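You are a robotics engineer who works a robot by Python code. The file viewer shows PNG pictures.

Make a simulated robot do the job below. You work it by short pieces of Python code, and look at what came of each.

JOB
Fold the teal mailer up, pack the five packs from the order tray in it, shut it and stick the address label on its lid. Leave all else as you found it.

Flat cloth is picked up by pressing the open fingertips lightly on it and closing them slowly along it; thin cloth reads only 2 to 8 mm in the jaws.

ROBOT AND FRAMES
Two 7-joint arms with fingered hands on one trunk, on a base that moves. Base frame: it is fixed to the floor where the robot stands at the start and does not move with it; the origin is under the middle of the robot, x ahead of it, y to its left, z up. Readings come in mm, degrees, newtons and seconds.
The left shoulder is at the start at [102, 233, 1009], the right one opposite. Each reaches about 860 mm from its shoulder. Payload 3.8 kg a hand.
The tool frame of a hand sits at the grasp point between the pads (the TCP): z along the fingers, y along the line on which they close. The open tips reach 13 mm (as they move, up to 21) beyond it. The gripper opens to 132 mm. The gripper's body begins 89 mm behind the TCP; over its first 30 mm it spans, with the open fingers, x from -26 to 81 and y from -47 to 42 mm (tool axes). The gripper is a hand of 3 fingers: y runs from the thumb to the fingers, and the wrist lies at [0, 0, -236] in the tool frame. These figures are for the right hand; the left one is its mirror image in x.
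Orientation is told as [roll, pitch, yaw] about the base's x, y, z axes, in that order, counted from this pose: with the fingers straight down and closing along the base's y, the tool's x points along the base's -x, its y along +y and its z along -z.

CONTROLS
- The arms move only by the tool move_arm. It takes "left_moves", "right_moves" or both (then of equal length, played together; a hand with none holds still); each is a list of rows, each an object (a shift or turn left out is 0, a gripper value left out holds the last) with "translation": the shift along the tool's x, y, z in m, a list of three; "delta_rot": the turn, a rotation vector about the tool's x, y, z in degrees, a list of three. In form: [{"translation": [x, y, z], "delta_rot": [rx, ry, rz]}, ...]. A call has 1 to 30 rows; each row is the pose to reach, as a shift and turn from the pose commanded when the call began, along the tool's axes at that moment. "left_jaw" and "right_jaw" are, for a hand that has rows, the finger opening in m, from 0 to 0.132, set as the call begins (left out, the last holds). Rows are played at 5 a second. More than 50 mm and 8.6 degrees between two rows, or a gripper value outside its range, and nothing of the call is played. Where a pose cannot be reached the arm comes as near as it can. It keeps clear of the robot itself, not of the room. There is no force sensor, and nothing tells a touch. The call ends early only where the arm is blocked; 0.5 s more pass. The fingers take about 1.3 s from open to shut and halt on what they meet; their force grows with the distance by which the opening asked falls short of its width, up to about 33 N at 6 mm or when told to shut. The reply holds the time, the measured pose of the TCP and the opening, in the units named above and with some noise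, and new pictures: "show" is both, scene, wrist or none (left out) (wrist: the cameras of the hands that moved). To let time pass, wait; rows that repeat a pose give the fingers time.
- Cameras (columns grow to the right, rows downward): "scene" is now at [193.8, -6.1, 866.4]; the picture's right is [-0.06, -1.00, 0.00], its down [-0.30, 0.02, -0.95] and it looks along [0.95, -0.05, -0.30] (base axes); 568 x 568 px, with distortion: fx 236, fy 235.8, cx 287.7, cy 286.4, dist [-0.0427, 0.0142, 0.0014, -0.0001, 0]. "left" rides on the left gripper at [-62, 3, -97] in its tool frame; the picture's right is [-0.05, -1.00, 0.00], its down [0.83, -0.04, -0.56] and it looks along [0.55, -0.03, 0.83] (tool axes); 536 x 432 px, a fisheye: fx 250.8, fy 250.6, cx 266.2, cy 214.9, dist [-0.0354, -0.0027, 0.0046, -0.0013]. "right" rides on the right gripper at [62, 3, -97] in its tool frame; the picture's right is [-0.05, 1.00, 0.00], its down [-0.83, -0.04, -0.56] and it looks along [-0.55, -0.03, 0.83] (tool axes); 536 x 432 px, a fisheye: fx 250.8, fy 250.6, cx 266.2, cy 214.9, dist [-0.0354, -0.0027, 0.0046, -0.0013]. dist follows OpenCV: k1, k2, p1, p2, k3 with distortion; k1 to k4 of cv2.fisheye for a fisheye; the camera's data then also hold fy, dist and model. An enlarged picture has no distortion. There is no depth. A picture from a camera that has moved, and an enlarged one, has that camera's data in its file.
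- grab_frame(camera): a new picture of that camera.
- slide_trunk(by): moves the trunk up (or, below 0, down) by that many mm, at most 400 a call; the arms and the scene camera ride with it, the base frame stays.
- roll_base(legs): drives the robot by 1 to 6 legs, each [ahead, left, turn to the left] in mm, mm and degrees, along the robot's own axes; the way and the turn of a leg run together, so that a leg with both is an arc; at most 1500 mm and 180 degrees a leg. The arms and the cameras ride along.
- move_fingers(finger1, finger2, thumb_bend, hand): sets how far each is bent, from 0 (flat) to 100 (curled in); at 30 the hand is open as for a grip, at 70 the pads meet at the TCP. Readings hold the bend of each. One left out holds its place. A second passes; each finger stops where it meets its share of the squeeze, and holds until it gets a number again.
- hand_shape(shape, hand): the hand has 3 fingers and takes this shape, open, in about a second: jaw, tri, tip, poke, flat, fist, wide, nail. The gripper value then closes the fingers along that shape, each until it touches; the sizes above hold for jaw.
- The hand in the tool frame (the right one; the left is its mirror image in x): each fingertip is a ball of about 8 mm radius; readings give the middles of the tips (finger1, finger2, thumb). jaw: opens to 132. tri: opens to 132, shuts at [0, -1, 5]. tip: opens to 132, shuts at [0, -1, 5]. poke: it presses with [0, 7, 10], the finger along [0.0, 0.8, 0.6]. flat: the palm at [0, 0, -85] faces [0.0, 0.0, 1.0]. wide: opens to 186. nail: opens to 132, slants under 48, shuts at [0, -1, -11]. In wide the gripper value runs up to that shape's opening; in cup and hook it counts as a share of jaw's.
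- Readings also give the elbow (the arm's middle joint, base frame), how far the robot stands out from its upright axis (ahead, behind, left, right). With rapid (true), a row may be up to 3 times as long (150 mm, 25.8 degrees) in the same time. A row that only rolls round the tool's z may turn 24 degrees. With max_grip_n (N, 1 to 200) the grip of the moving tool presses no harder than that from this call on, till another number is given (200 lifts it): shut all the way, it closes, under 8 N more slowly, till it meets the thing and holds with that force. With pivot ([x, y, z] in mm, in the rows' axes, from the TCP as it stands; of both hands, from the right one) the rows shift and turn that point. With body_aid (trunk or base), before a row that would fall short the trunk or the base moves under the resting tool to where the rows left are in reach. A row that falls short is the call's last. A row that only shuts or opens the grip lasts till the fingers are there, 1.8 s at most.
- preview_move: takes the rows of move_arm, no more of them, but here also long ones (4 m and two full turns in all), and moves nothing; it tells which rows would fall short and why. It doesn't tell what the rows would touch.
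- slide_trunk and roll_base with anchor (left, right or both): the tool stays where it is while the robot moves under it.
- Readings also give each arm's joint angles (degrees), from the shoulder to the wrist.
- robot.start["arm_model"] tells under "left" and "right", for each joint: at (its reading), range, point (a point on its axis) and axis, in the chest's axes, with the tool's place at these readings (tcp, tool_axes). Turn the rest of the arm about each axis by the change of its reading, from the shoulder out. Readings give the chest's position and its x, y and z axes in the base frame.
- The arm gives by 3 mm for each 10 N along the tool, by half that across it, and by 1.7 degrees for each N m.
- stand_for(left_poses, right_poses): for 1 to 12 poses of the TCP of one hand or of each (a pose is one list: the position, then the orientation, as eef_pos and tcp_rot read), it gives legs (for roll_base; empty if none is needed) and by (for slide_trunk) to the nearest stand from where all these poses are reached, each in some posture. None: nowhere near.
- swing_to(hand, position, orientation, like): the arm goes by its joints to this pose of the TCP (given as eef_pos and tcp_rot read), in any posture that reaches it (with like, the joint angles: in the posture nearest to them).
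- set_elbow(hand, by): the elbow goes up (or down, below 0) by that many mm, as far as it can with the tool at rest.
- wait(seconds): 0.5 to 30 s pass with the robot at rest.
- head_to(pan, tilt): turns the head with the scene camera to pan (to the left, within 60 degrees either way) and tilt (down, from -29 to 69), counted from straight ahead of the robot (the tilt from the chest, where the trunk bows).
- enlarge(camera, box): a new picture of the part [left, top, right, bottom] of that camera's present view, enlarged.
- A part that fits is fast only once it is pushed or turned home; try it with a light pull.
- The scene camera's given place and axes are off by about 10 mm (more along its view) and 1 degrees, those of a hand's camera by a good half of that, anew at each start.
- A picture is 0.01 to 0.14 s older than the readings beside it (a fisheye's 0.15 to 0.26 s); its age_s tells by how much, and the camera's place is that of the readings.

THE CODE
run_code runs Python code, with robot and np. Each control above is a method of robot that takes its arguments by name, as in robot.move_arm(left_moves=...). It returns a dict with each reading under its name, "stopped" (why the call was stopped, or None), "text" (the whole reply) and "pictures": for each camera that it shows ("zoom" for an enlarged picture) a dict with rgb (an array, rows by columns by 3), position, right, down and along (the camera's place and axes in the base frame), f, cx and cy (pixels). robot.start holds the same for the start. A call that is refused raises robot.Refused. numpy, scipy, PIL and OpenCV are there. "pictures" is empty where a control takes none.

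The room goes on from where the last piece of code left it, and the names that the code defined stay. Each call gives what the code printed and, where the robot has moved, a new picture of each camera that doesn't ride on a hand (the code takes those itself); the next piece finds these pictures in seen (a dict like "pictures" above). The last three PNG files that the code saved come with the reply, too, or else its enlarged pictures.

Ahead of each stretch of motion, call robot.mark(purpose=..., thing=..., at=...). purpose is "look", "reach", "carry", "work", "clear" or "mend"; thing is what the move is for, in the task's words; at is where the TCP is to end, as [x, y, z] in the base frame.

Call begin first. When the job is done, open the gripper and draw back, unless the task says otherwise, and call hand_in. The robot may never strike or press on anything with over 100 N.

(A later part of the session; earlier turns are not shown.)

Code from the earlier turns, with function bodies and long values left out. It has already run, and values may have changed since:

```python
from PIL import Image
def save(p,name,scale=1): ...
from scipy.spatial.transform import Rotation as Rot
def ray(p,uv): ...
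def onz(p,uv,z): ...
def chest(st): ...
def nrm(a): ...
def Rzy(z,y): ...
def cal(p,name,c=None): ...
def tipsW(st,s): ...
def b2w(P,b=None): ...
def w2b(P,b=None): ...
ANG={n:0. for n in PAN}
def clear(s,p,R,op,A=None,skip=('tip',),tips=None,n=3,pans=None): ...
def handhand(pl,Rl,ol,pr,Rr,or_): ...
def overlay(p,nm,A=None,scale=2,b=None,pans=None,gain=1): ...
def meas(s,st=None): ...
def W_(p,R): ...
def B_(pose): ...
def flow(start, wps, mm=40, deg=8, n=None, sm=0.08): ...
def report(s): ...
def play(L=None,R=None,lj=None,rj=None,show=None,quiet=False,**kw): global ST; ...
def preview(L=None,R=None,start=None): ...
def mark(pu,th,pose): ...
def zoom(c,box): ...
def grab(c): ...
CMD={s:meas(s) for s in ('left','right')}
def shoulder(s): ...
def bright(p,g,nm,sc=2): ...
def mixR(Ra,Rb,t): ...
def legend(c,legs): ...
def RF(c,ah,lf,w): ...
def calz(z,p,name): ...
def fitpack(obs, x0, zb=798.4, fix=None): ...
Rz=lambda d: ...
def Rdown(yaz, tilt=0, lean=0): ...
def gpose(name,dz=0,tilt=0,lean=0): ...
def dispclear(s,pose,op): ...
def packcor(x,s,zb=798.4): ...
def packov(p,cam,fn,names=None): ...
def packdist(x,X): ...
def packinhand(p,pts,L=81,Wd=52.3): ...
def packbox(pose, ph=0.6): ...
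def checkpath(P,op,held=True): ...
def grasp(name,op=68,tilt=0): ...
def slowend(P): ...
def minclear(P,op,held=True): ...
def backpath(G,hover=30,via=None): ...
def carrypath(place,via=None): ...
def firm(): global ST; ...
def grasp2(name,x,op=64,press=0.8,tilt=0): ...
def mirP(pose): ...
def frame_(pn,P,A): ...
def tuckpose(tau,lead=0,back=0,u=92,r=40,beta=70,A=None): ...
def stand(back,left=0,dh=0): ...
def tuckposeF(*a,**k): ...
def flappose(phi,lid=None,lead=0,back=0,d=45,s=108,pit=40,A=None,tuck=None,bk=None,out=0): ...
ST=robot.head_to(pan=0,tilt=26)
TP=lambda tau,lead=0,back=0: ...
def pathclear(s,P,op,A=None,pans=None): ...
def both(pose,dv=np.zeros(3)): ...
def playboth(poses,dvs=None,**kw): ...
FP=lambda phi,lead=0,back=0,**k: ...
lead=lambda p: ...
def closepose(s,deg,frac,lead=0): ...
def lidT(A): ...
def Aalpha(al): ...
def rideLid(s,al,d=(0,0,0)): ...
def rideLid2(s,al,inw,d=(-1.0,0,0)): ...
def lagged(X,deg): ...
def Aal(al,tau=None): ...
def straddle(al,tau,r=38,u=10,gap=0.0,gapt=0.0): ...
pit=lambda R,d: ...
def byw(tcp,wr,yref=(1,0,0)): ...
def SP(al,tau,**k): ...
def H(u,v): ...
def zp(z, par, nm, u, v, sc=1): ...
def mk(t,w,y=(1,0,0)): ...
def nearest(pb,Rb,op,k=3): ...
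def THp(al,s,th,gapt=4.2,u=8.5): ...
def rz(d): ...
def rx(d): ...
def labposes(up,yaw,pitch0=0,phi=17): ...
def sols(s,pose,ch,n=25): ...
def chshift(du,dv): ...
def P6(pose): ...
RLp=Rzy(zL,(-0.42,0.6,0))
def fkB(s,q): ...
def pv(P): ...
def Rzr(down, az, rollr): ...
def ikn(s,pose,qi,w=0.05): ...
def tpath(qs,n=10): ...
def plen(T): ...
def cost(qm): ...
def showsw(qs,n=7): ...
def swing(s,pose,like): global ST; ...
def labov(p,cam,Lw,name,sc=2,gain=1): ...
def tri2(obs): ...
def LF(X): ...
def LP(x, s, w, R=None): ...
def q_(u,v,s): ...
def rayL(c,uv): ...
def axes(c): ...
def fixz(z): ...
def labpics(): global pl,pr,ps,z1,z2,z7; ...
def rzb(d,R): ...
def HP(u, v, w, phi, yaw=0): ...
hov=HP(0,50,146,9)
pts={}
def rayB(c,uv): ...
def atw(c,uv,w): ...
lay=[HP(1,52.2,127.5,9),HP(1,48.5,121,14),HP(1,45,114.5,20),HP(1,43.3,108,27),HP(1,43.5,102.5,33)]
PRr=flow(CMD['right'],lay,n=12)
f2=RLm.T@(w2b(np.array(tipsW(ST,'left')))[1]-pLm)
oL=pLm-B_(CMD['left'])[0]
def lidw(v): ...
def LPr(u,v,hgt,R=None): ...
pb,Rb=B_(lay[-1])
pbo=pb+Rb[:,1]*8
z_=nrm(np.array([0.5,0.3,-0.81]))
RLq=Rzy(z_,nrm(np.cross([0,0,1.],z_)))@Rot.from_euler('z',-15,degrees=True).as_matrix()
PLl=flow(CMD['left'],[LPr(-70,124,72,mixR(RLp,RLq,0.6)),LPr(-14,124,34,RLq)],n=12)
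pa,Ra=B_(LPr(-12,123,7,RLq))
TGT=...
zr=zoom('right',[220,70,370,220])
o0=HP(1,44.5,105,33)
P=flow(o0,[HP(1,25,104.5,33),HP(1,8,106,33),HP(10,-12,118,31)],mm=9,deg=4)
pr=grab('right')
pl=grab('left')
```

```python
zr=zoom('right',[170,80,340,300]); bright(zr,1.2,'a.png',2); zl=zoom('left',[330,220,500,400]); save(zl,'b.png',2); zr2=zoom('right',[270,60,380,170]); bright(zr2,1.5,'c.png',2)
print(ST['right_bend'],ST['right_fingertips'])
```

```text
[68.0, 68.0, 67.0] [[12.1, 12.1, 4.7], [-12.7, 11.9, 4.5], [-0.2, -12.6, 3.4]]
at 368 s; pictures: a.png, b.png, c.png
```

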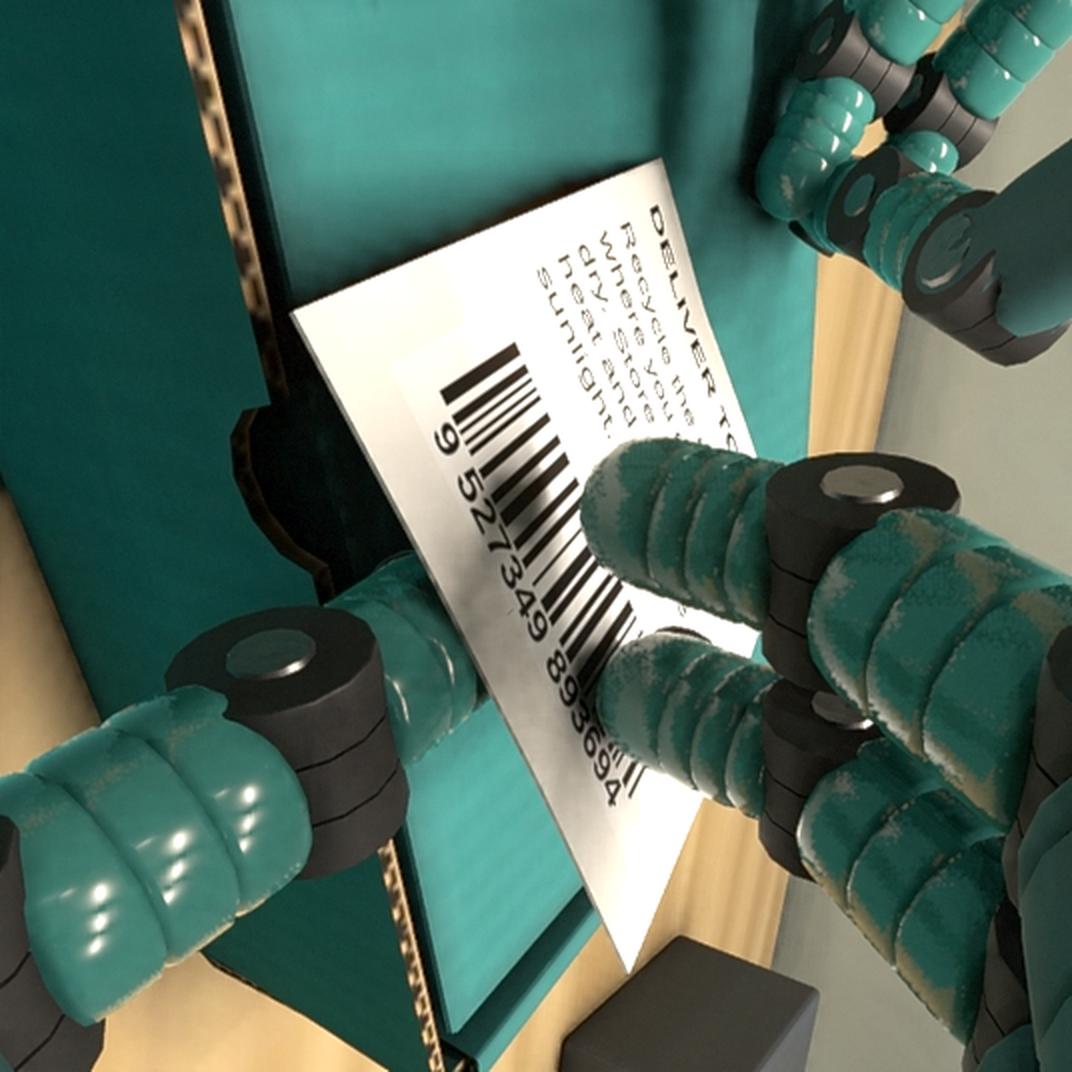

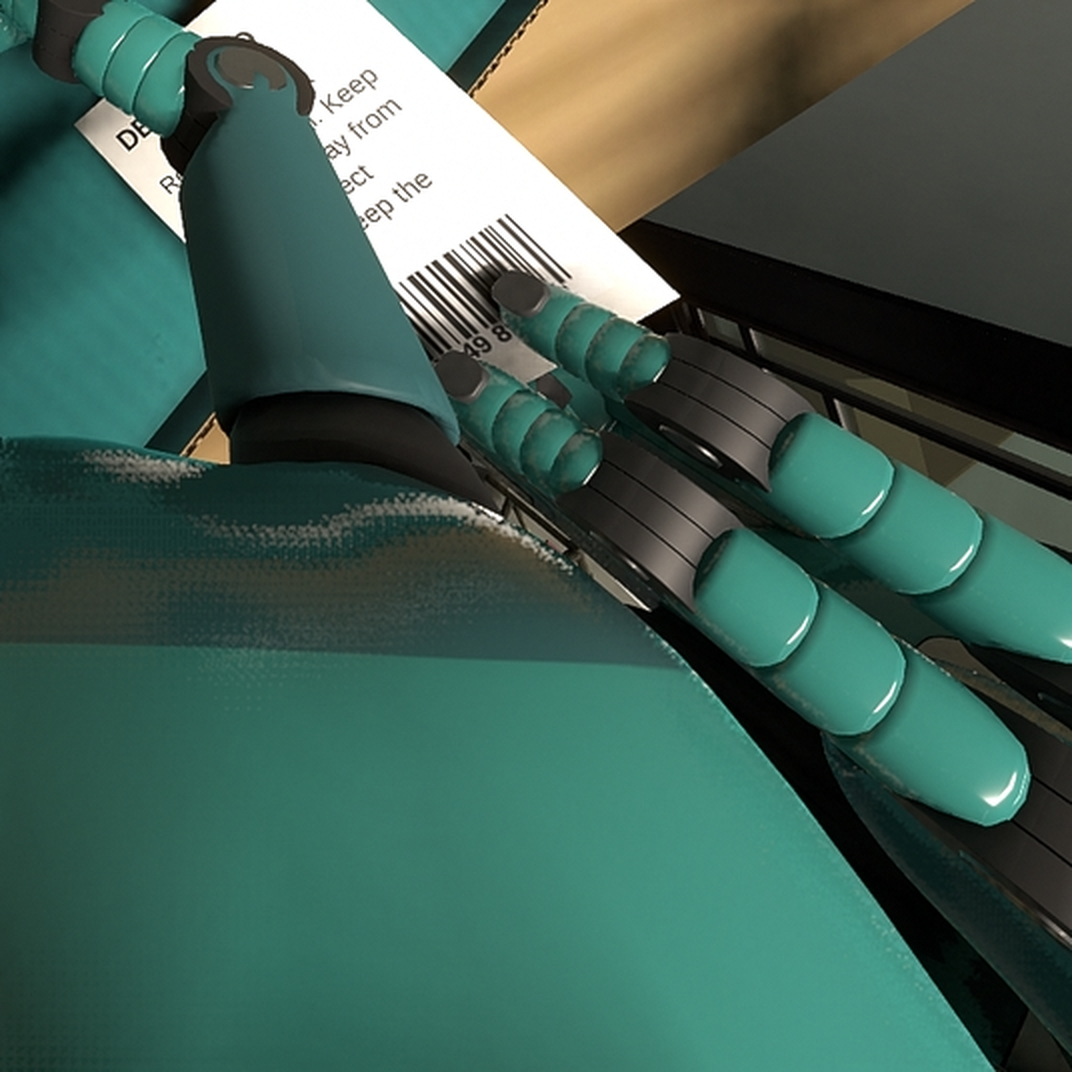

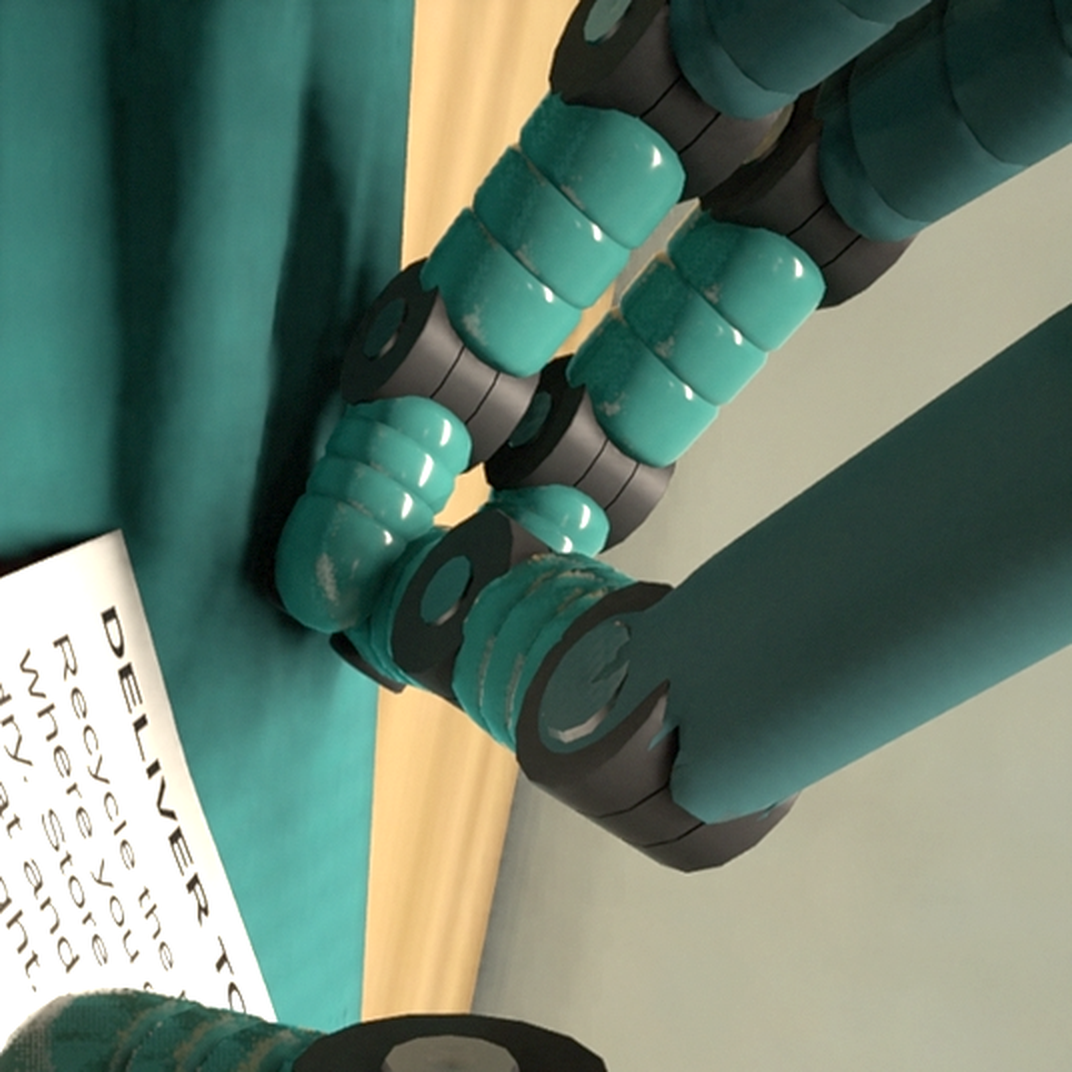

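```python
cl=calz(zl,pl,'left'); cr=calz(zr,pr,'right'); cL=cal(pl,'left'); cR=cal(pr,'right')
pR,RR=B_(meas('right'))
def toH(Xb): return (Xb-pR)@RR
for nm,a,b in [('far-left',(75,123),(662,158)),('near-right',(679,298),(630,972))]:
    X,e=tri2([(cl,q_(*a,2)),(cr,q_(*b,2))]); pts[nm]=w2b(X); print(nm,w2b(X).round(1),'hand',toH(w2b(X)).round(1),e)
o,d=rayB(cr,q_(294,312,2)); ts=np.arange(40,200,0.1); Xs=o+ts[:,None]*d; dd=np.linalg.norm(Xs-pts['near-right'],axis=1)
for i in np.where(np.diff(np.sign(dd-76.7)))[0]: print('near-left',Xs[i].round(1),toH(Xs[i]).round(1),np.linalg.norm(Xs[i]-pts['far-left']).round(1))
print(dd.min(),Xs[dd.argmin()].round(1),toH(Xs[dd.argmin()]).round(1))
r_=ray(cL,H(801,380)); print(np.shape(r_))
d=nrm(np.ravel(r_)[-3:]); o=np.array(cL['position']); Xs=w2b(o+ts[:,None]*d*1.5); dd=np.linalg.norm(Xs-pts['far-left'],axis=1)
for i in np.where(np.diff(np.sign(dd-76.7)))[0]: print('far-right',Xs[i].round(1),np.linalg.norm(Xs[i]-pts['near-right']).round(1))
print(dd.min(),Xs[dd.argmin()].round(1))
```

```text
far-left [-20.8  86.5  78.2] hand [ 31.3  17.1 111.1] [1.5, 1.5]
near-right [ 47.3 -22.8 130.2] hand [-36.2   4.7  -9.7] [0.8, 0.8]
78.86801705983154 [-26.6 -27.5 103. ] [ 37.7 -20.9   0.8]
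(1, 3)
far-right [ 35.8 101.8 127.7] 125.1
far-right [ 49.1  92.5 109.2] 117.2
75.7010231704515 [ 42.5  97.  118.3]
at 368 s; pictures: none, as the robot has not moved
```

```python
import os,glob
fs=sorted(glob.glob('*_*.png'),key=lambda f:os.path.getmtime(f))[-22:]; print(os.getcwd(),fs)
```

```text
/workdir/runs/start0 []
at 368 s; pictures: none, as the robot has not moved
```

```python
print(sorted(os.listdir('.'))[:60])
print(list(seen.keys()))
```

```text
['.link', '.mark', '.new', '.shown', 'a.png', 'b.png', 'c.png', 'd.png', 'l.png', 'l0.png', 'now.json', 'o.png', 'ol.png', 'or.png', 'oz.png', 'pics', 'printed.txt', 'r.png', 'r0.png', 's.png', 's0.png', 'z.png', 'z1.png', 'z2.png', 'z3.png', 'zl.png', 'zr.png']
['scene']
at 368 s; pictures: none, as the robot has not moved
```

```python
fs=sorted(glob.glob('pics/*.png'),key=lambda f:os.path.getmtime(f))[-20:]; print(fs)
```

```text
['pics/650_scene.png', 'pics/272_scene.png', 'pics/386_zoom.png', 'pics/015_zoom.png', 'pics/124_zoom.png', 'pics/644_zoom.png', 'pics/743_right.png', 'pics/448_right.png', 'pics/603_left.png', 'pics/758_scene.png', 'pics/696_right.png', 'pics/435_scene.png', 'pics/482_right.png', 'pics/313_right.png', 'pics/502_scene.png', 'pics/294_zoom.png', 'pics/045_right.png', 'pics/389_scene.png', 'pics/604_right.png', 'pics/671_scene.png']
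at 368 s; pictures: none, as the robot has not moved
```

```python
fs=sorted(glob.glob('pics/*.png'))[-20:]; print(fs)
rs=[f for f in fs if 'right' in f]; print(rs)
ims=[Image.open(f).convert('RGB').crop((225,80,335,190)).resize((550,550),Image.LANCZOS) for f in rs[-3:-1]]
Image.fromarray(np.hstack([np.array(i) for i in ims])).save('a.png')
```

```text
['pics/766_scene.png', 'pics/767_right.png', 'pics/768_left.png', 'pics/769_scene.png', 'pics/770_zoom.png', 'pics/771_zoom.png', 'pics/773_scene.png', 'pics/776_right.png', 'pics/777_left.png', 'pics/778_scene.png', 'pics/780_right.png', 'pics/781_left.png', 'pics/782_zoom.png', 'pics/783_scene.png', 'pics/787_right.png', 'pics/788_left.png', 'pics/789_scene.png', 'pics/790_zoom.png', 'pics/791_zoom.png', 'pics/792_zoom.png']
['pics/767_right.png', 'pics/776_right.png', 'pics/780_right.png', 'pics/787_right.png']
at 368 s; pictures: a.png
```

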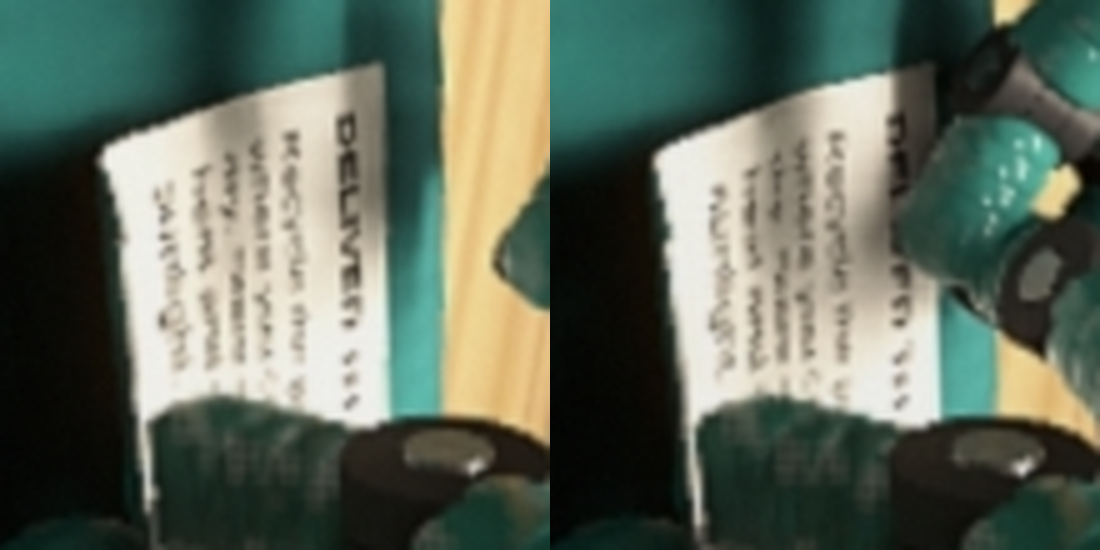

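```python
old=pr
r=robot.wait(seconds=1.0); ST.update(r)
pr=grab('right'); pl=grab('left')
Image.fromarray(np.hstack([old['rgb'][60:320,150:400],pr['rgb'][60:320,150:400]])).resize((1500,780),Image.LANCZOS).save('a.png')
zr=zoom('right',[215,170,305,260]); bright(zr,1.2,'b.png',2)
zr2=zoom('right',[290,90,330,130]); bright(zr2,2.5,'c.png',2)
report('right'); report('left')
```

```text
right tcp [ 10.8 -16.9 121. ] off [ 0.8 -0.6  0.4] rot off [-0.1 -0.2  0.2] grip 8.7 q [67, 27, -74, 114, 4, -99, 92] tips [[-1.4, -6.7, 128.9], [23.4, -6.9, 128.9], [11.1, -20.5, 108.5]]
  left tcp [ -8.5 128.6  98.9] off [-5.5 -1.   6.6] rot off [ 0.2 -0.3  0. ] grip 0.0 q [95, 34, -98, 59, -57, 36, -106] tips [[-2.2, 138.6, 103.1], [-13.2, 121.8, 89.5], [-5.3, 127.9, 97.4]]
at 369 s; pictures: scene, a.png, b.png, c.png
```

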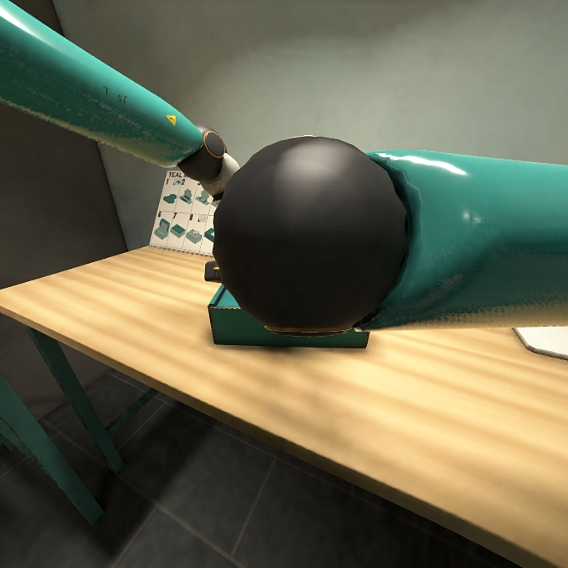

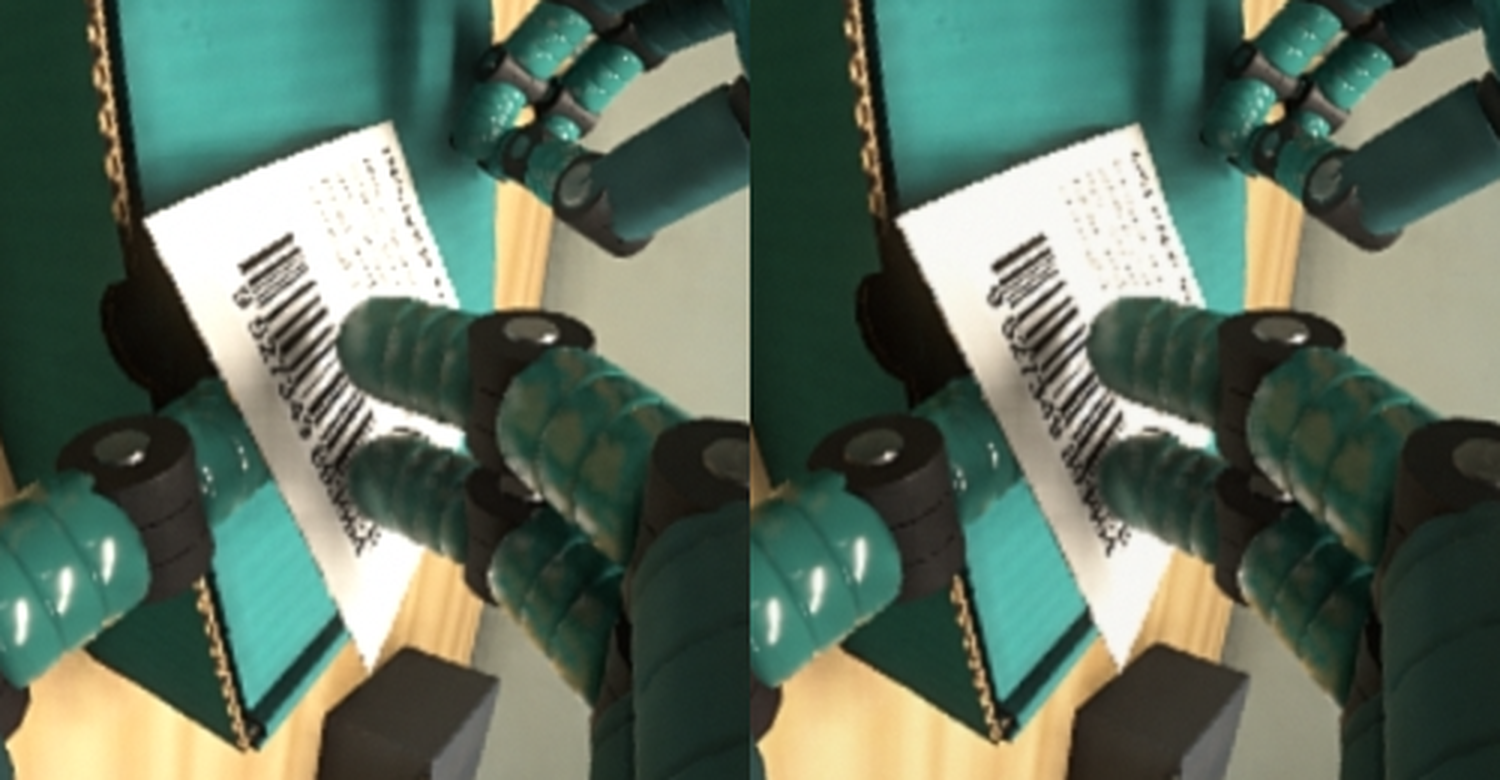

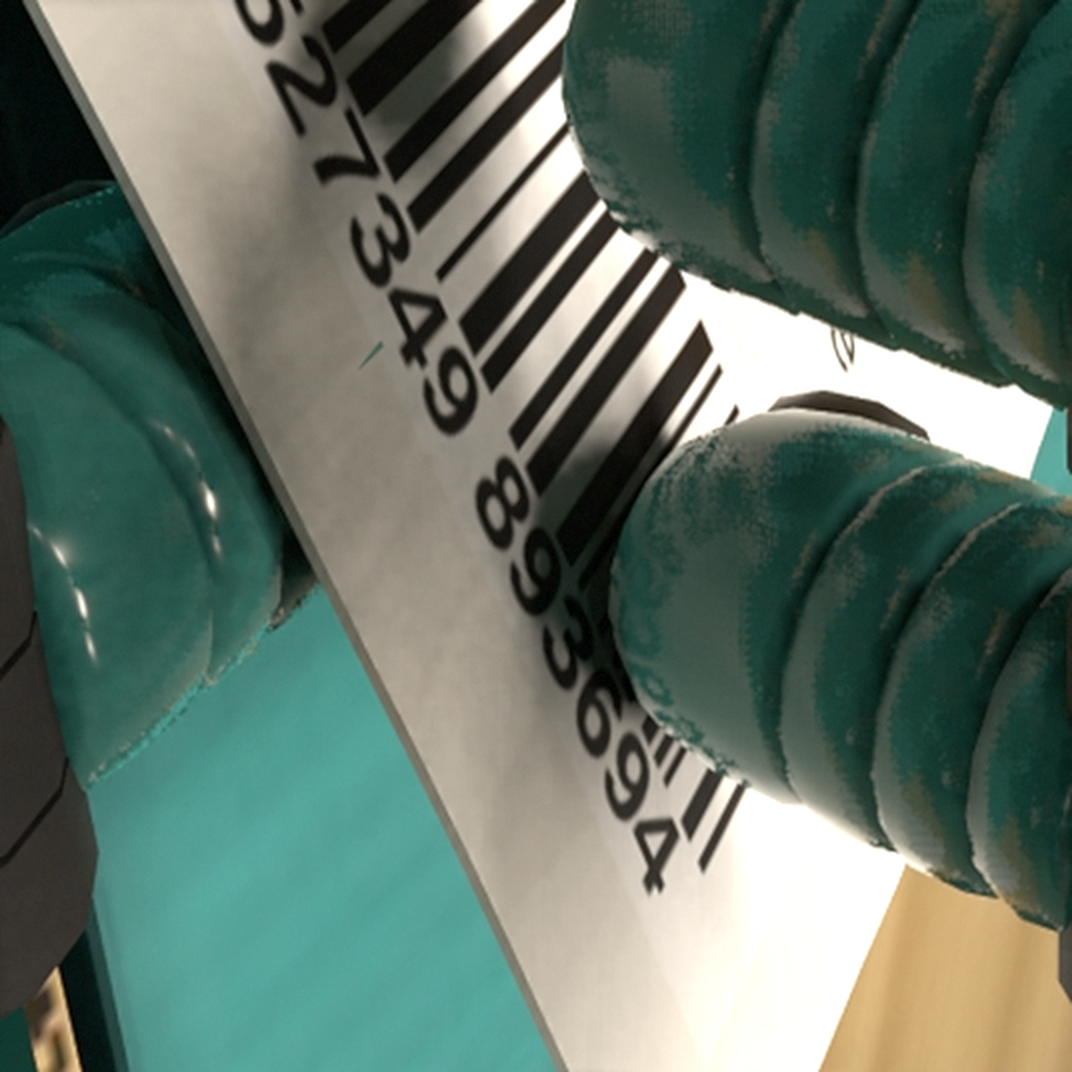

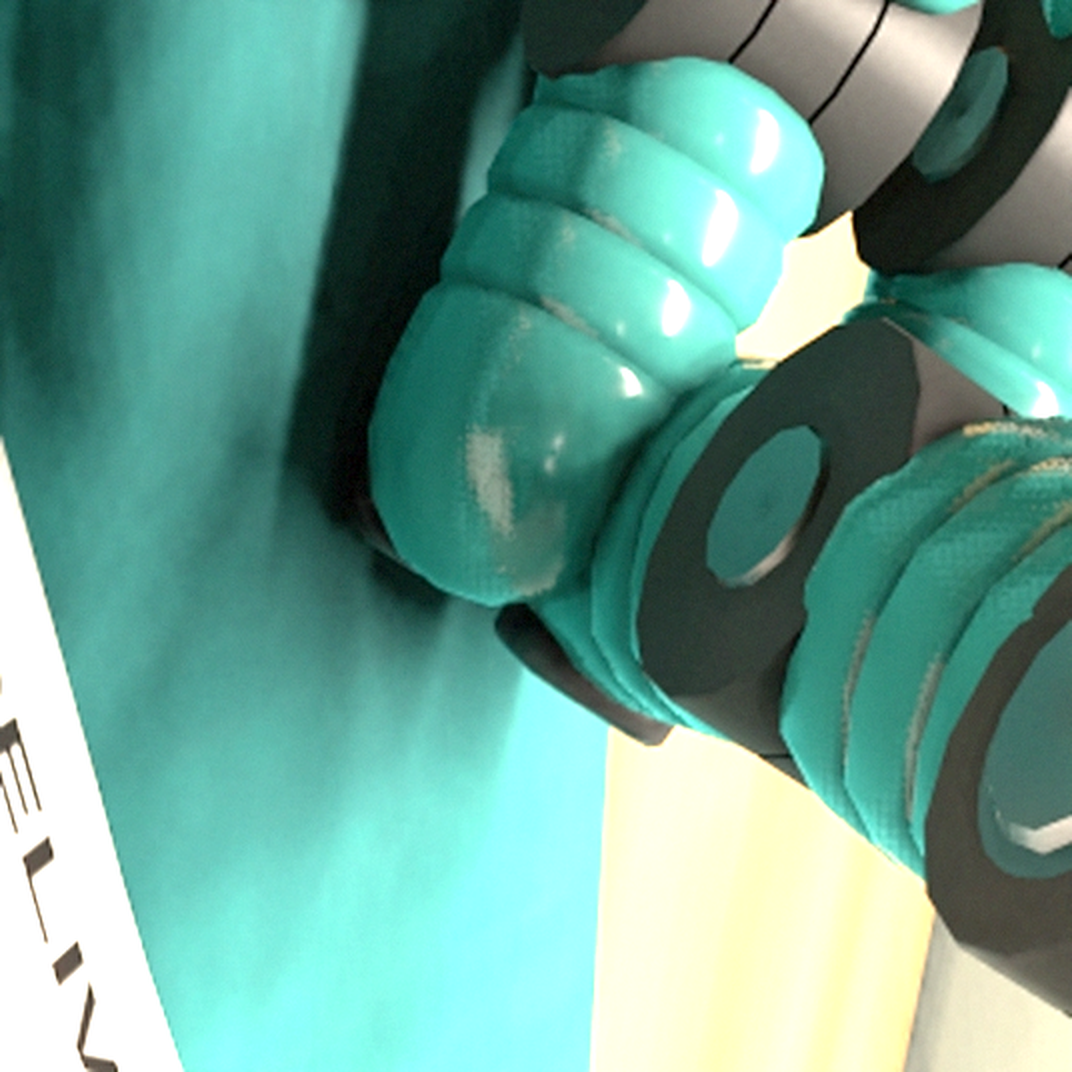

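```python
ch=chest(ST)
def Rside2(az,pitch=16,rl=12):
    a,p=np.radians(az),np.radians(pitch); z=np.array([np.sin(a)*np.cos(p),np.cos(a)*np.cos(p),-np.sin(p)])
    return Rzy(z,nrm(np.cross([0,0,1.],z)))@Rot.from_euler('z',rl,degrees=True).as_matrix()
pb,Rb=B_(lay[-1]); pbo=pb+Rb[:,1]*9
qL=np.array(ST['left_joint angles'],float)
for az in (55,62,68,74):
  for uu in (-10,-25):
    R=Rside2(az); p=np.array([uu,124,lidw(124)+7])-R@f2; wr=p-236*R[:,2]
    q,e=ikn('left',W_(p,R),qL)
    print(az,uu,'d',(R.T@[0,0,-1]).round(2),handhand(p,R,0,pbo,Rb,20),handhand(p,R,0,pb,Rb,0),clear('left',p,R,-3,ANG,skip=('tip',),n=2),np.linalg.norm(wr-shoulder('left')).round(),q.round(),round(e,1))
print(shoulder('left'))
```

```text
55 -10 d [ 0.94 -0.2   0.28] (9.6, 'thm', 'f1tip') (5.5, 'thm', 'f1tip') [(2.4, 'lid', 'f2d'), (24.4, 'back', 'f2d')] 558.0 [  88.   40. -113.   72. -101.  -27.  -84.] 0.2
55 -25 d [ 0.94 -0.2   0.28] (18.3, 'thm', 'f1tip') (15.3, 'thm', 'f1tip') [(2.4, 'lid', 'f2d'), (20.9, 'topL', 'palm')] 557.0 [  88.   41. -115.   72. -102.  -29.  -82.] 0.2
62 -10 d [ 0.94 -0.2   0.28] (13.5, 'thm', 'f1tip') (10.6, 'thm', 'f1tip') [(2.3, 'lid', 'f2d'), (21.9, 'topL', 'palm')] 578.0 [  52.   28.  -35.   63.  -70.   38. -172.] 0.6
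62 -25 d [ 0.94 -0.2   0.28] (23.8, 'thm', 'f1tip') (21.7, 'thm', 'f1tip') [(2.3, 'lid', 'f2d'), (17.2, 'topL', 'palm')] 578.0 [  92.   37. -126.   63. -110.  -40.  -68.] 0.2
68 -10 d [ 0.94 -0.2   0.28] (17.7, 'thm', 'f1tip') (15.8, 'thm', 'f1tip') [(2.3, 'lid', 'f2d'), (20.2, 'topL', 'palm')] 598.0 [  51.   18.  -15.   58.  -88.   55. -172.] 8.9
68 -25 d [ 0.94 -0.2   0.28] (27.8, 'thm', 'f1tip') (27.4, 'thm', 'f1tip') [(2.3, 'lid', 'f2d'), (15.7, 'topL', 'palm')] 598.0 [  50.   19.  -14.   59.  -88.   57. -172.] 10.1
74 -10 d [ 0.94 -0.2   0.28] (22.3, 'thm', 'f1tip') (21.4, 'thm', 'f1tip') [(2.2, 'lid', 'f2d'), (17.6, 'topL', 'palm')] 619.0 [  53.   18.  -14.   56.  -89.   61. -172.] 21.8
74 -25 d [ 0.94 -0.2   0.28] (32.0, 'thm', 'f1tip') (32.3, 'thm', 'f1tip') [(2.2, 'lid', 'f2d'), (15.7, 'topL', 'palm')] 619.0 [  53.   19.  -12.   57.  -89.   62. -172.] 23.1
[-223.50682553 -514.96164032  396.2058    ]
at 369 s; pictures: none, as the robot has not moved
```

```python
RLs=Rside2(59)
hovL=LPr(-58,122,52,RLs)
mark('mend','address label',hov)
upL=LPr(-30,126,50,RLq)
PLu=flow(CMD['left'],[LPr(-13,123,20,RLq),upL],n=4)
play(L=PLu,R=[CMD['right']]*4,rj=0,max_grip_n=8)
ch=chest(ST); qn=np.array(ST['left_joint angles'],float)
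qL1,e=ikn('left',hovL,np.array([90,39,-120,68,-105,-35,-75.])); print(qL1.round(),e)
for t in np.linspace(0,1,7):
    q=qn+(qL1-qn)*t; (p,R),P_=fkB('left',q); pb_,Rb_=B_((p,R)); print(pb_.round(),Rb_[:,2].round(2),w2b(P_[3]).round(),clear('left',pb_,Rb_,0,ANG,skip=(),n=1),handhand(pb_,Rb_,0,*B_(meas('right')),0))
pr=grab('right'); save(pr,'a.png',2); print(ST['right_bend'])
```

```text
left tcp [-25.5 130.6 141. ] off [-4.5 -2.   3.6] rot off [ 0.  -0.1 -0.1] grip 0.0 q [98, 39, -96, 62, -56, 40, -105] tips [[-19.6, 141.2, 144.3], [-30.5, 125.0, 131.4], [-22.7, 129.2, 140.0]]
  right tcp [ 10.9 -15.3 120.8] off [0.9 1.  0.2] rot off [-0.1 -0.2  0.2] grip 2.0 q [68, 27, -74, 114, 4, -99, 92] tips [[-1.3, -9.7, 123.9], [22.9, -9.7, 123.5], [10.8, -17.3, 112.1]]
[  97.   45. -124.   73. -109.  -36.  -70.] 0.015450546366366185
[-27. 130. 140.] [ 0.5   0.3  -0.81] [-304. -181.  413.] [(40.0, 'lid', 'f2tip')] (94.5, 'thm', 'f1d')
[-50. 165. 132.] [ 0.46  0.48 -0.75] [-311. -183.  412.] [(31.6, 'lid', 'f2tip')] (120.4, 'thp', 'f1tip')
[-66. 188. 133.] [ 0.45  0.6  -0.65] [-318. -185.  410.] [(42.3, 'lid', 'f2tip')] (133.8, 'palm', 'f1d')
[-71. 197. 138.] [ 0.5   0.68 -0.54] [-325. -188.  409.] [(53.1, 'lid', 'thd')] (138.6, 'palm', 'f1d')
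[-68. 188. 143.] [ 0.59  0.68 -0.43] [-333. -190.  408.] [(53.7, 'lid', 'f2tip')] (135.5, 'palm', 'f1d')
[-60. 162. 144.] [ 0.71  0.62 -0.34] [-340. -193.  407.] [(46.1, 'lid', 'f2tip')] (116.9, 'thp', 'f1tip')
[-53. 120. 141.] [ 0.82  0.5  -0.28] [-347. -196.  406.] [(42.7, 'lid', 'f2tip')] (85.1, 'thm', 'f1tip')
[71.0, 71.0, 69.0]
at 371 s; pictures: scene, a.png
```

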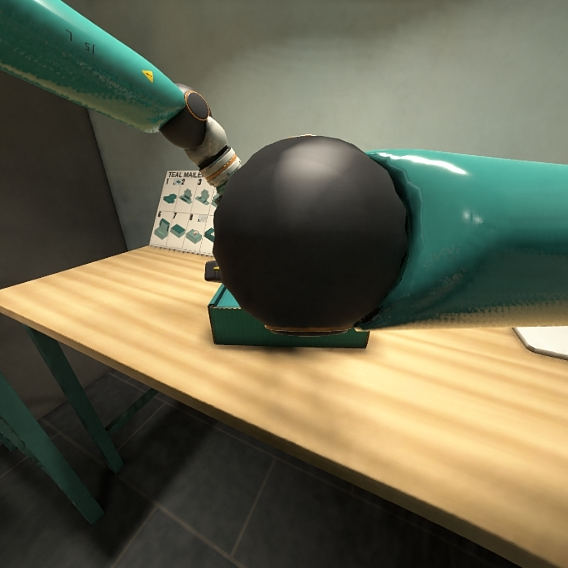

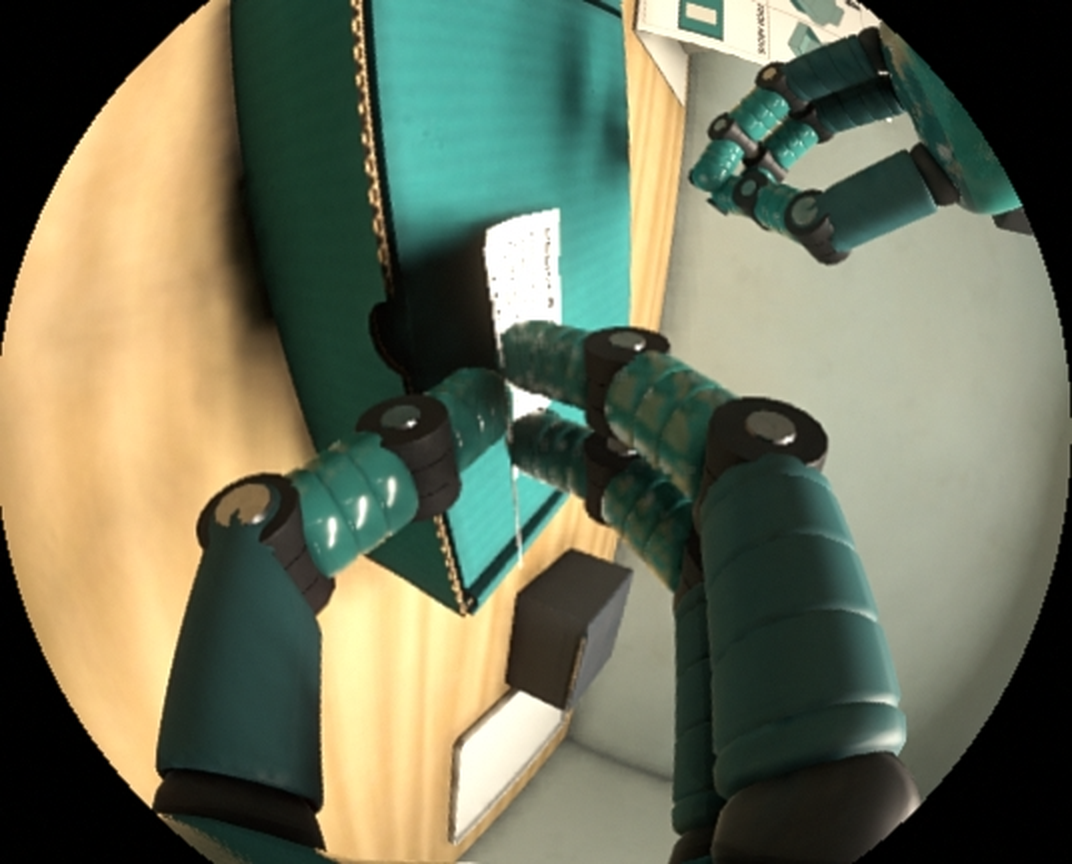

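```python
hovL=LPr(-75,128,56,RLs); prsL=LPr(-18,124,6,RLs)
PRr=flow(CMD['right'],[HP(7,0,142,17),HP(2,35,149,10),HP(1,52,143,9)],n=10)
PLl=flow(CMD['left'],[hovL],n=10)
preview(L=PLl+flow(hovL,[prsL],n=4),R=PRr+[PRr[-1]]*4)
print(min(handhand(B_(a)[0]+oL,B_(a)[1],0,*B_(b),0)[0] for a,b in zip(PLl,PRr)))
preview(L=PLl+flow(hovL,[prsL,LPr(-5,82,25,RLs),LPr(-5,82,6,RLs),LPr(-5,44,25,RLs),LPr(-5,44,6,RLs)],n=12))
```

```text
every row is in reach
left fingertips at the last pose, as now bent (base frame): [[730.0, -24.0, 904.0], [729.0, -16.0, 881.0], [724.0, -21.0, 892.0]]
right fingertips at the last pose, as now bent (base frame): [[657.0, -27.0, 946.0], [658.0, -51.0, 946.0], [654.0, -39.0, 932.0]]
61.1
every row is in reach
left fingertips at the last pose, as now bent (base frame): [[650.0, -39.0, 902.0], [649.0, -32.0, 879.0], [645.0, -36.0, 890.0]]
at 371 s; pictures: scene
```

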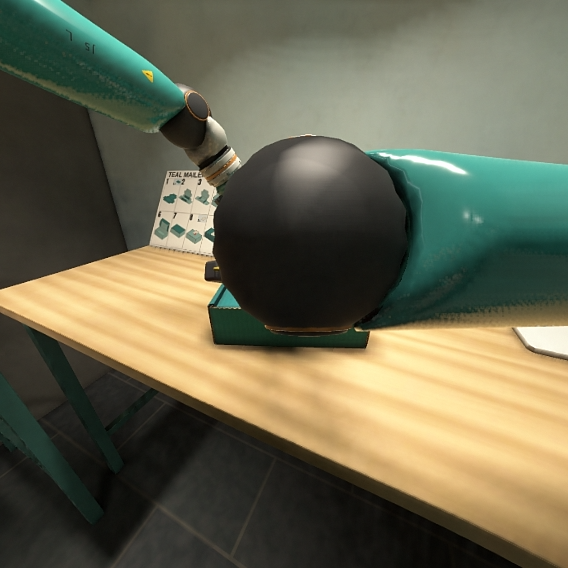

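```python
mark('mend','address label',PRr[-1])
play(L=PLl,R=PRr)
print(w2b(np.array(ST['left_elbow'])).round(),ST['right_bend'])
pr=grab('right'); pl=grab('left')
zr=zoom('right',[190,85,310,295]); save(zr,'b.png',2); labov(pl,'left',TGT,'a.png'); labov(pr,'right',TGT,'c.png')
```

```text
left tcp [-76.4 124.9 148.8] off [-6.4 -1.   3.8] rot off [ 0.  -0.  -0.2] grip 0.0 q [57, 45, -48, 72, -51, 31, -172] tips [[-71.0, 128.9, 159.5], [-77.7, 127.9, 137.1], [-73.6, 123.4, 147.8]]
  right tcp [  0.3  46.3 144.8] off [-0.7 -0.8  1. ] rot off [-0.1 -0.1 -0. ] grip 1.2 q [70, 25, -83, 101, -18, -92, 100] tips [[-11.9, 50.4, 149.8], [12.3, 50.5, 149.4], [0.1, 47.7, 136.0]]
[-395. -261.  244.] [71.0, 71.0, 70.0]
at 373 s; pictures: scene, b.png, a.png, c.png
```

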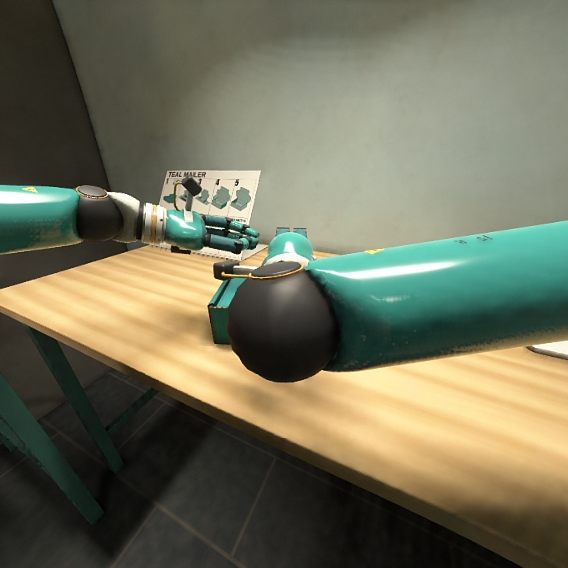

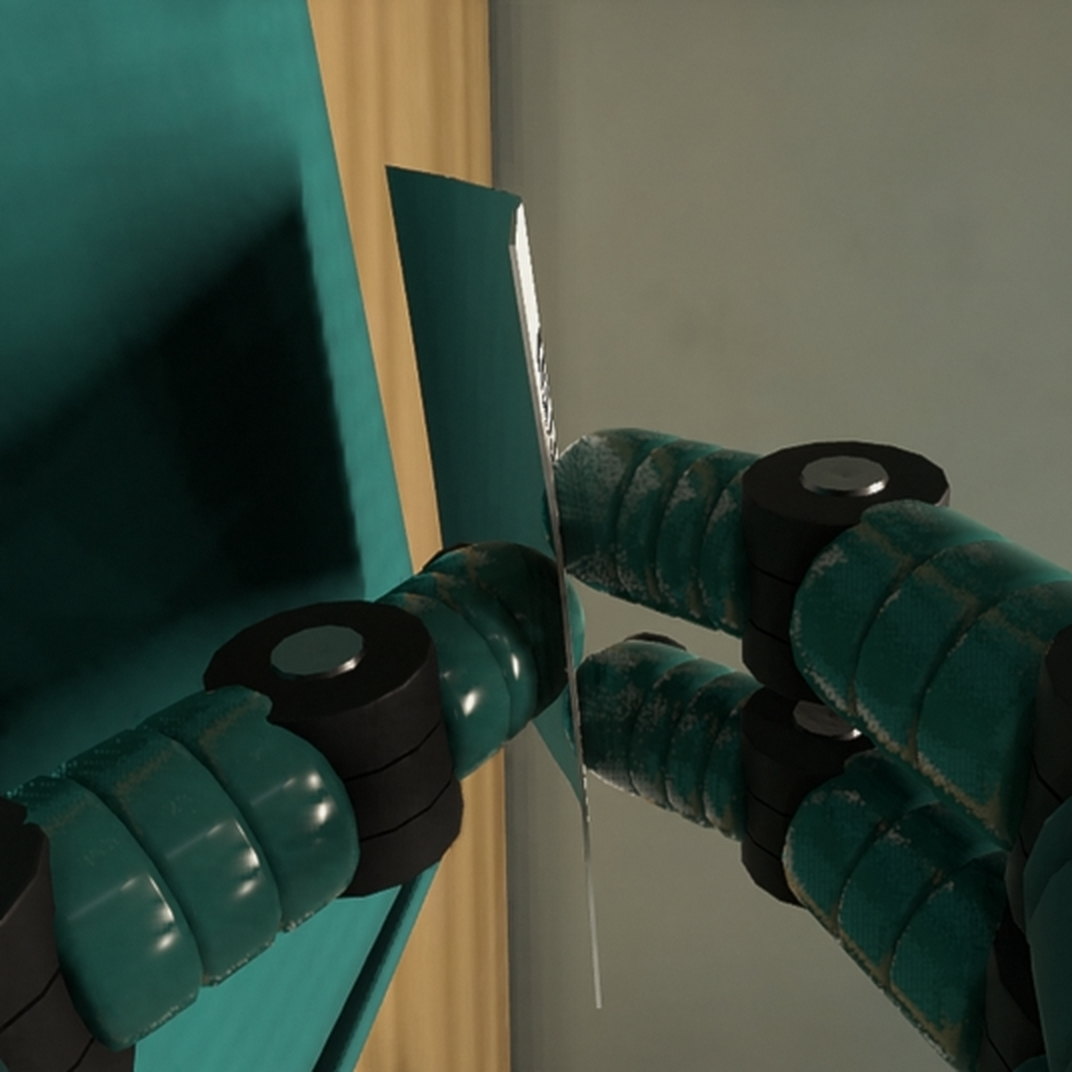

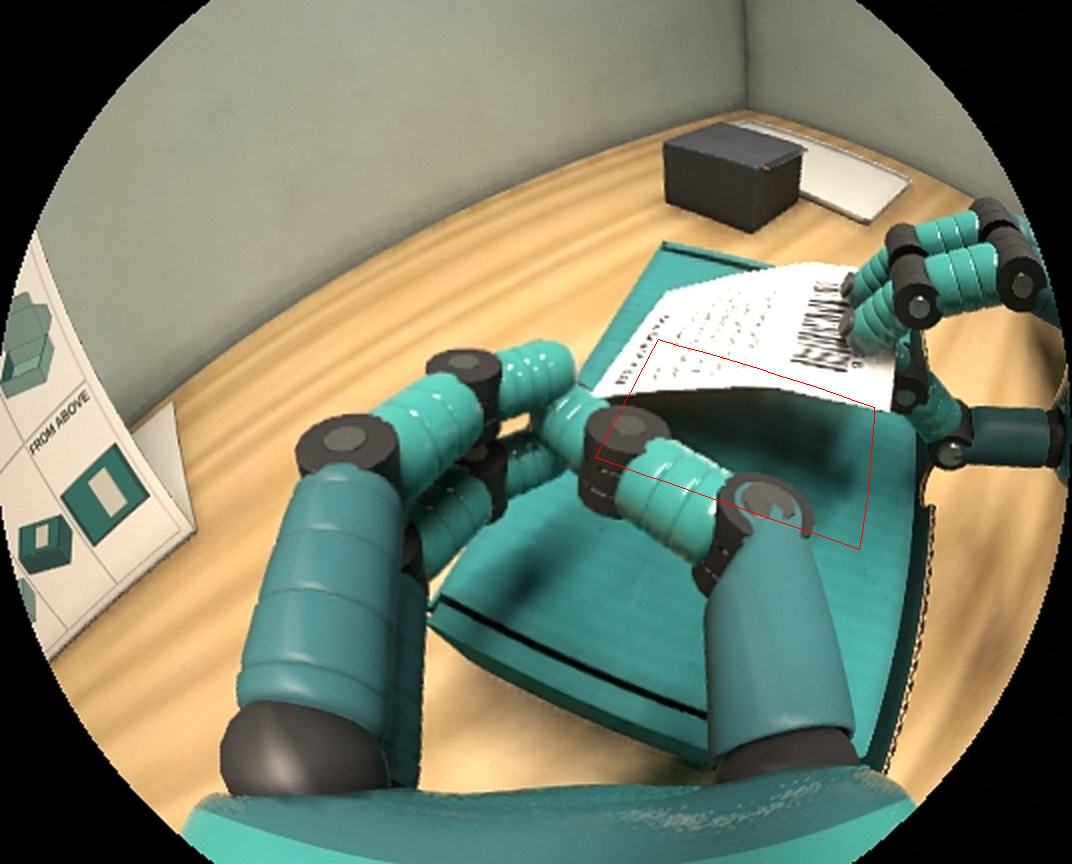

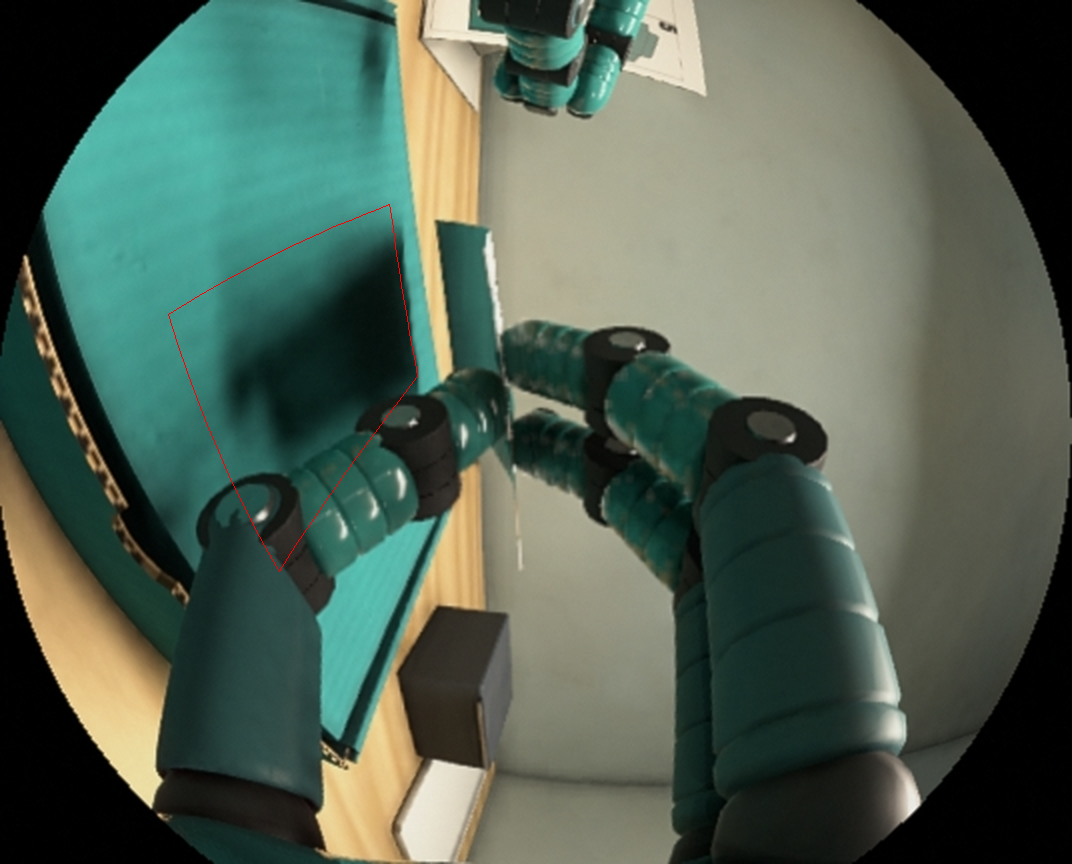

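```python
zl=zoom('left',[285,105,465,235]); save(zl,'a.png',2)
cl=calz(zl,pl,'left'); cr=calz(zr,pr,'right'); cL=cal(pl,'left')
```

```text
at 373 s; pictures: a.png
```

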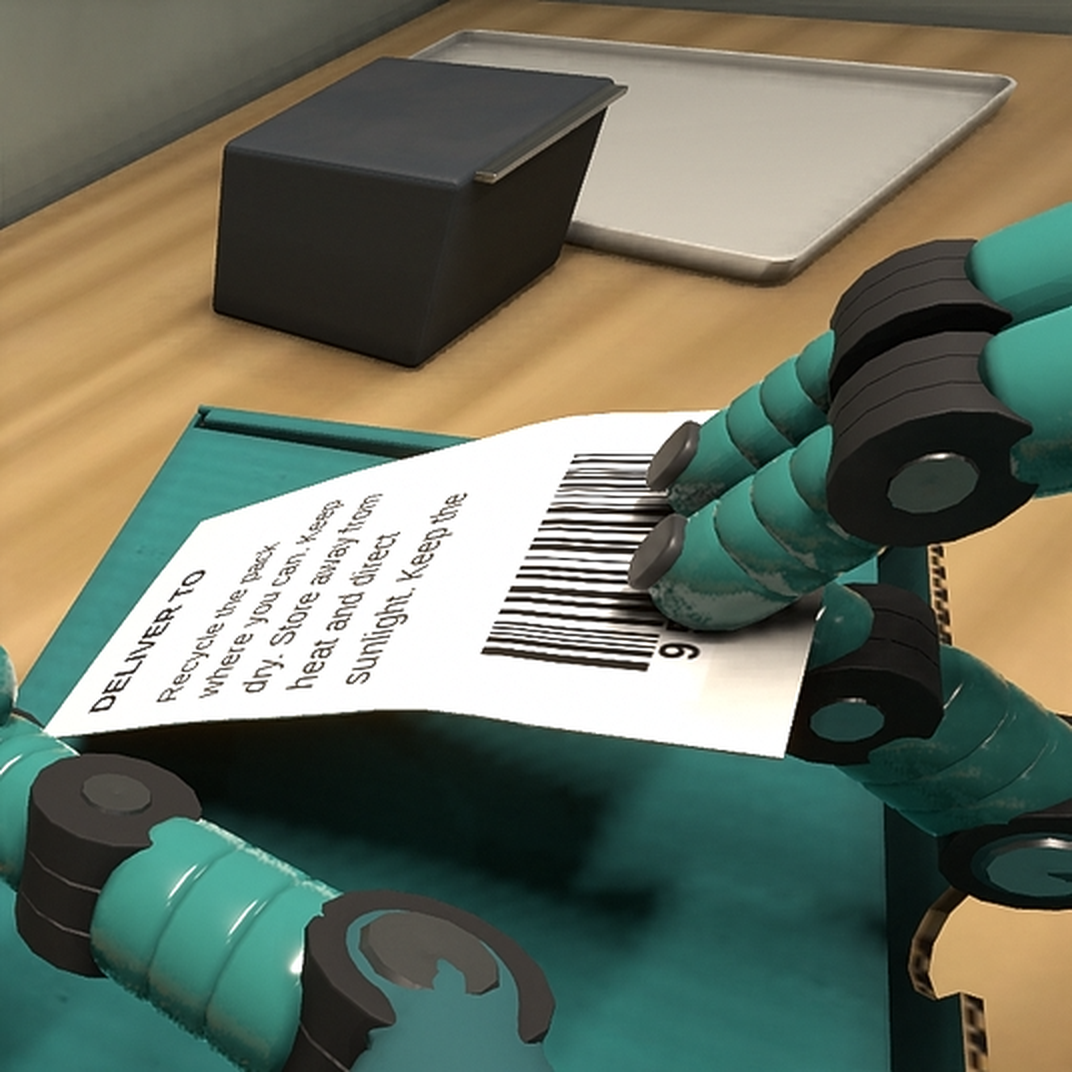

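```python
for nm,a,b in [('far-left',(41,737),(385,165)),('k1',(415,709),(521,198)),('near-left',(783,757),(512,247))]:
    X,e=tri2([(cl,q_(*a,2)),(cr,q_(*b,2))]); pts[nm]=w2b(X); print(nm,w2b(X).round(1),e)
print('far-right',atw(cl,q_(201,521,2),pts['far-left'][2]).round(1),'k1 right',atw(cl,q_(578,415,2),pts['k1'][2]).round(1))
o,d=rayB(cr,q_(599,1007,2)); 
for dv in (0,-5,-7): print('near-right',(o+d*(pts['near-left'][1]+dv-o[1])/d[1]).round(1))
for uv,w in [((665,245),79.5),((437,606),79.5),((925,490),77)]: print(w2b(onz(cL,H(*uv),796.4+w)).round(1))
```

```text
far-left [-26.  144.5  96.6] [2.7, 2.7]
k1 [-32.9  81.1 133.8] [2.0, 2.0]
near-left [-36.6  43.  142.5] [2.1, 2.1]
far-right [ 55.  139.2  96.6] k1 right [ 51.7  71.1 133.8]
near-right [ 45.8  43.  141.5]
near-right [ 39.7  38.  142.8]
near-right [ 37.3  36.  143.3]
[[129.7 163.1  79.5]]
[[-118.3  162.    79.5]]
[[-0.4 -3.1 77. ]]
at 373 s; pictures: none, as the robot has not moved
```

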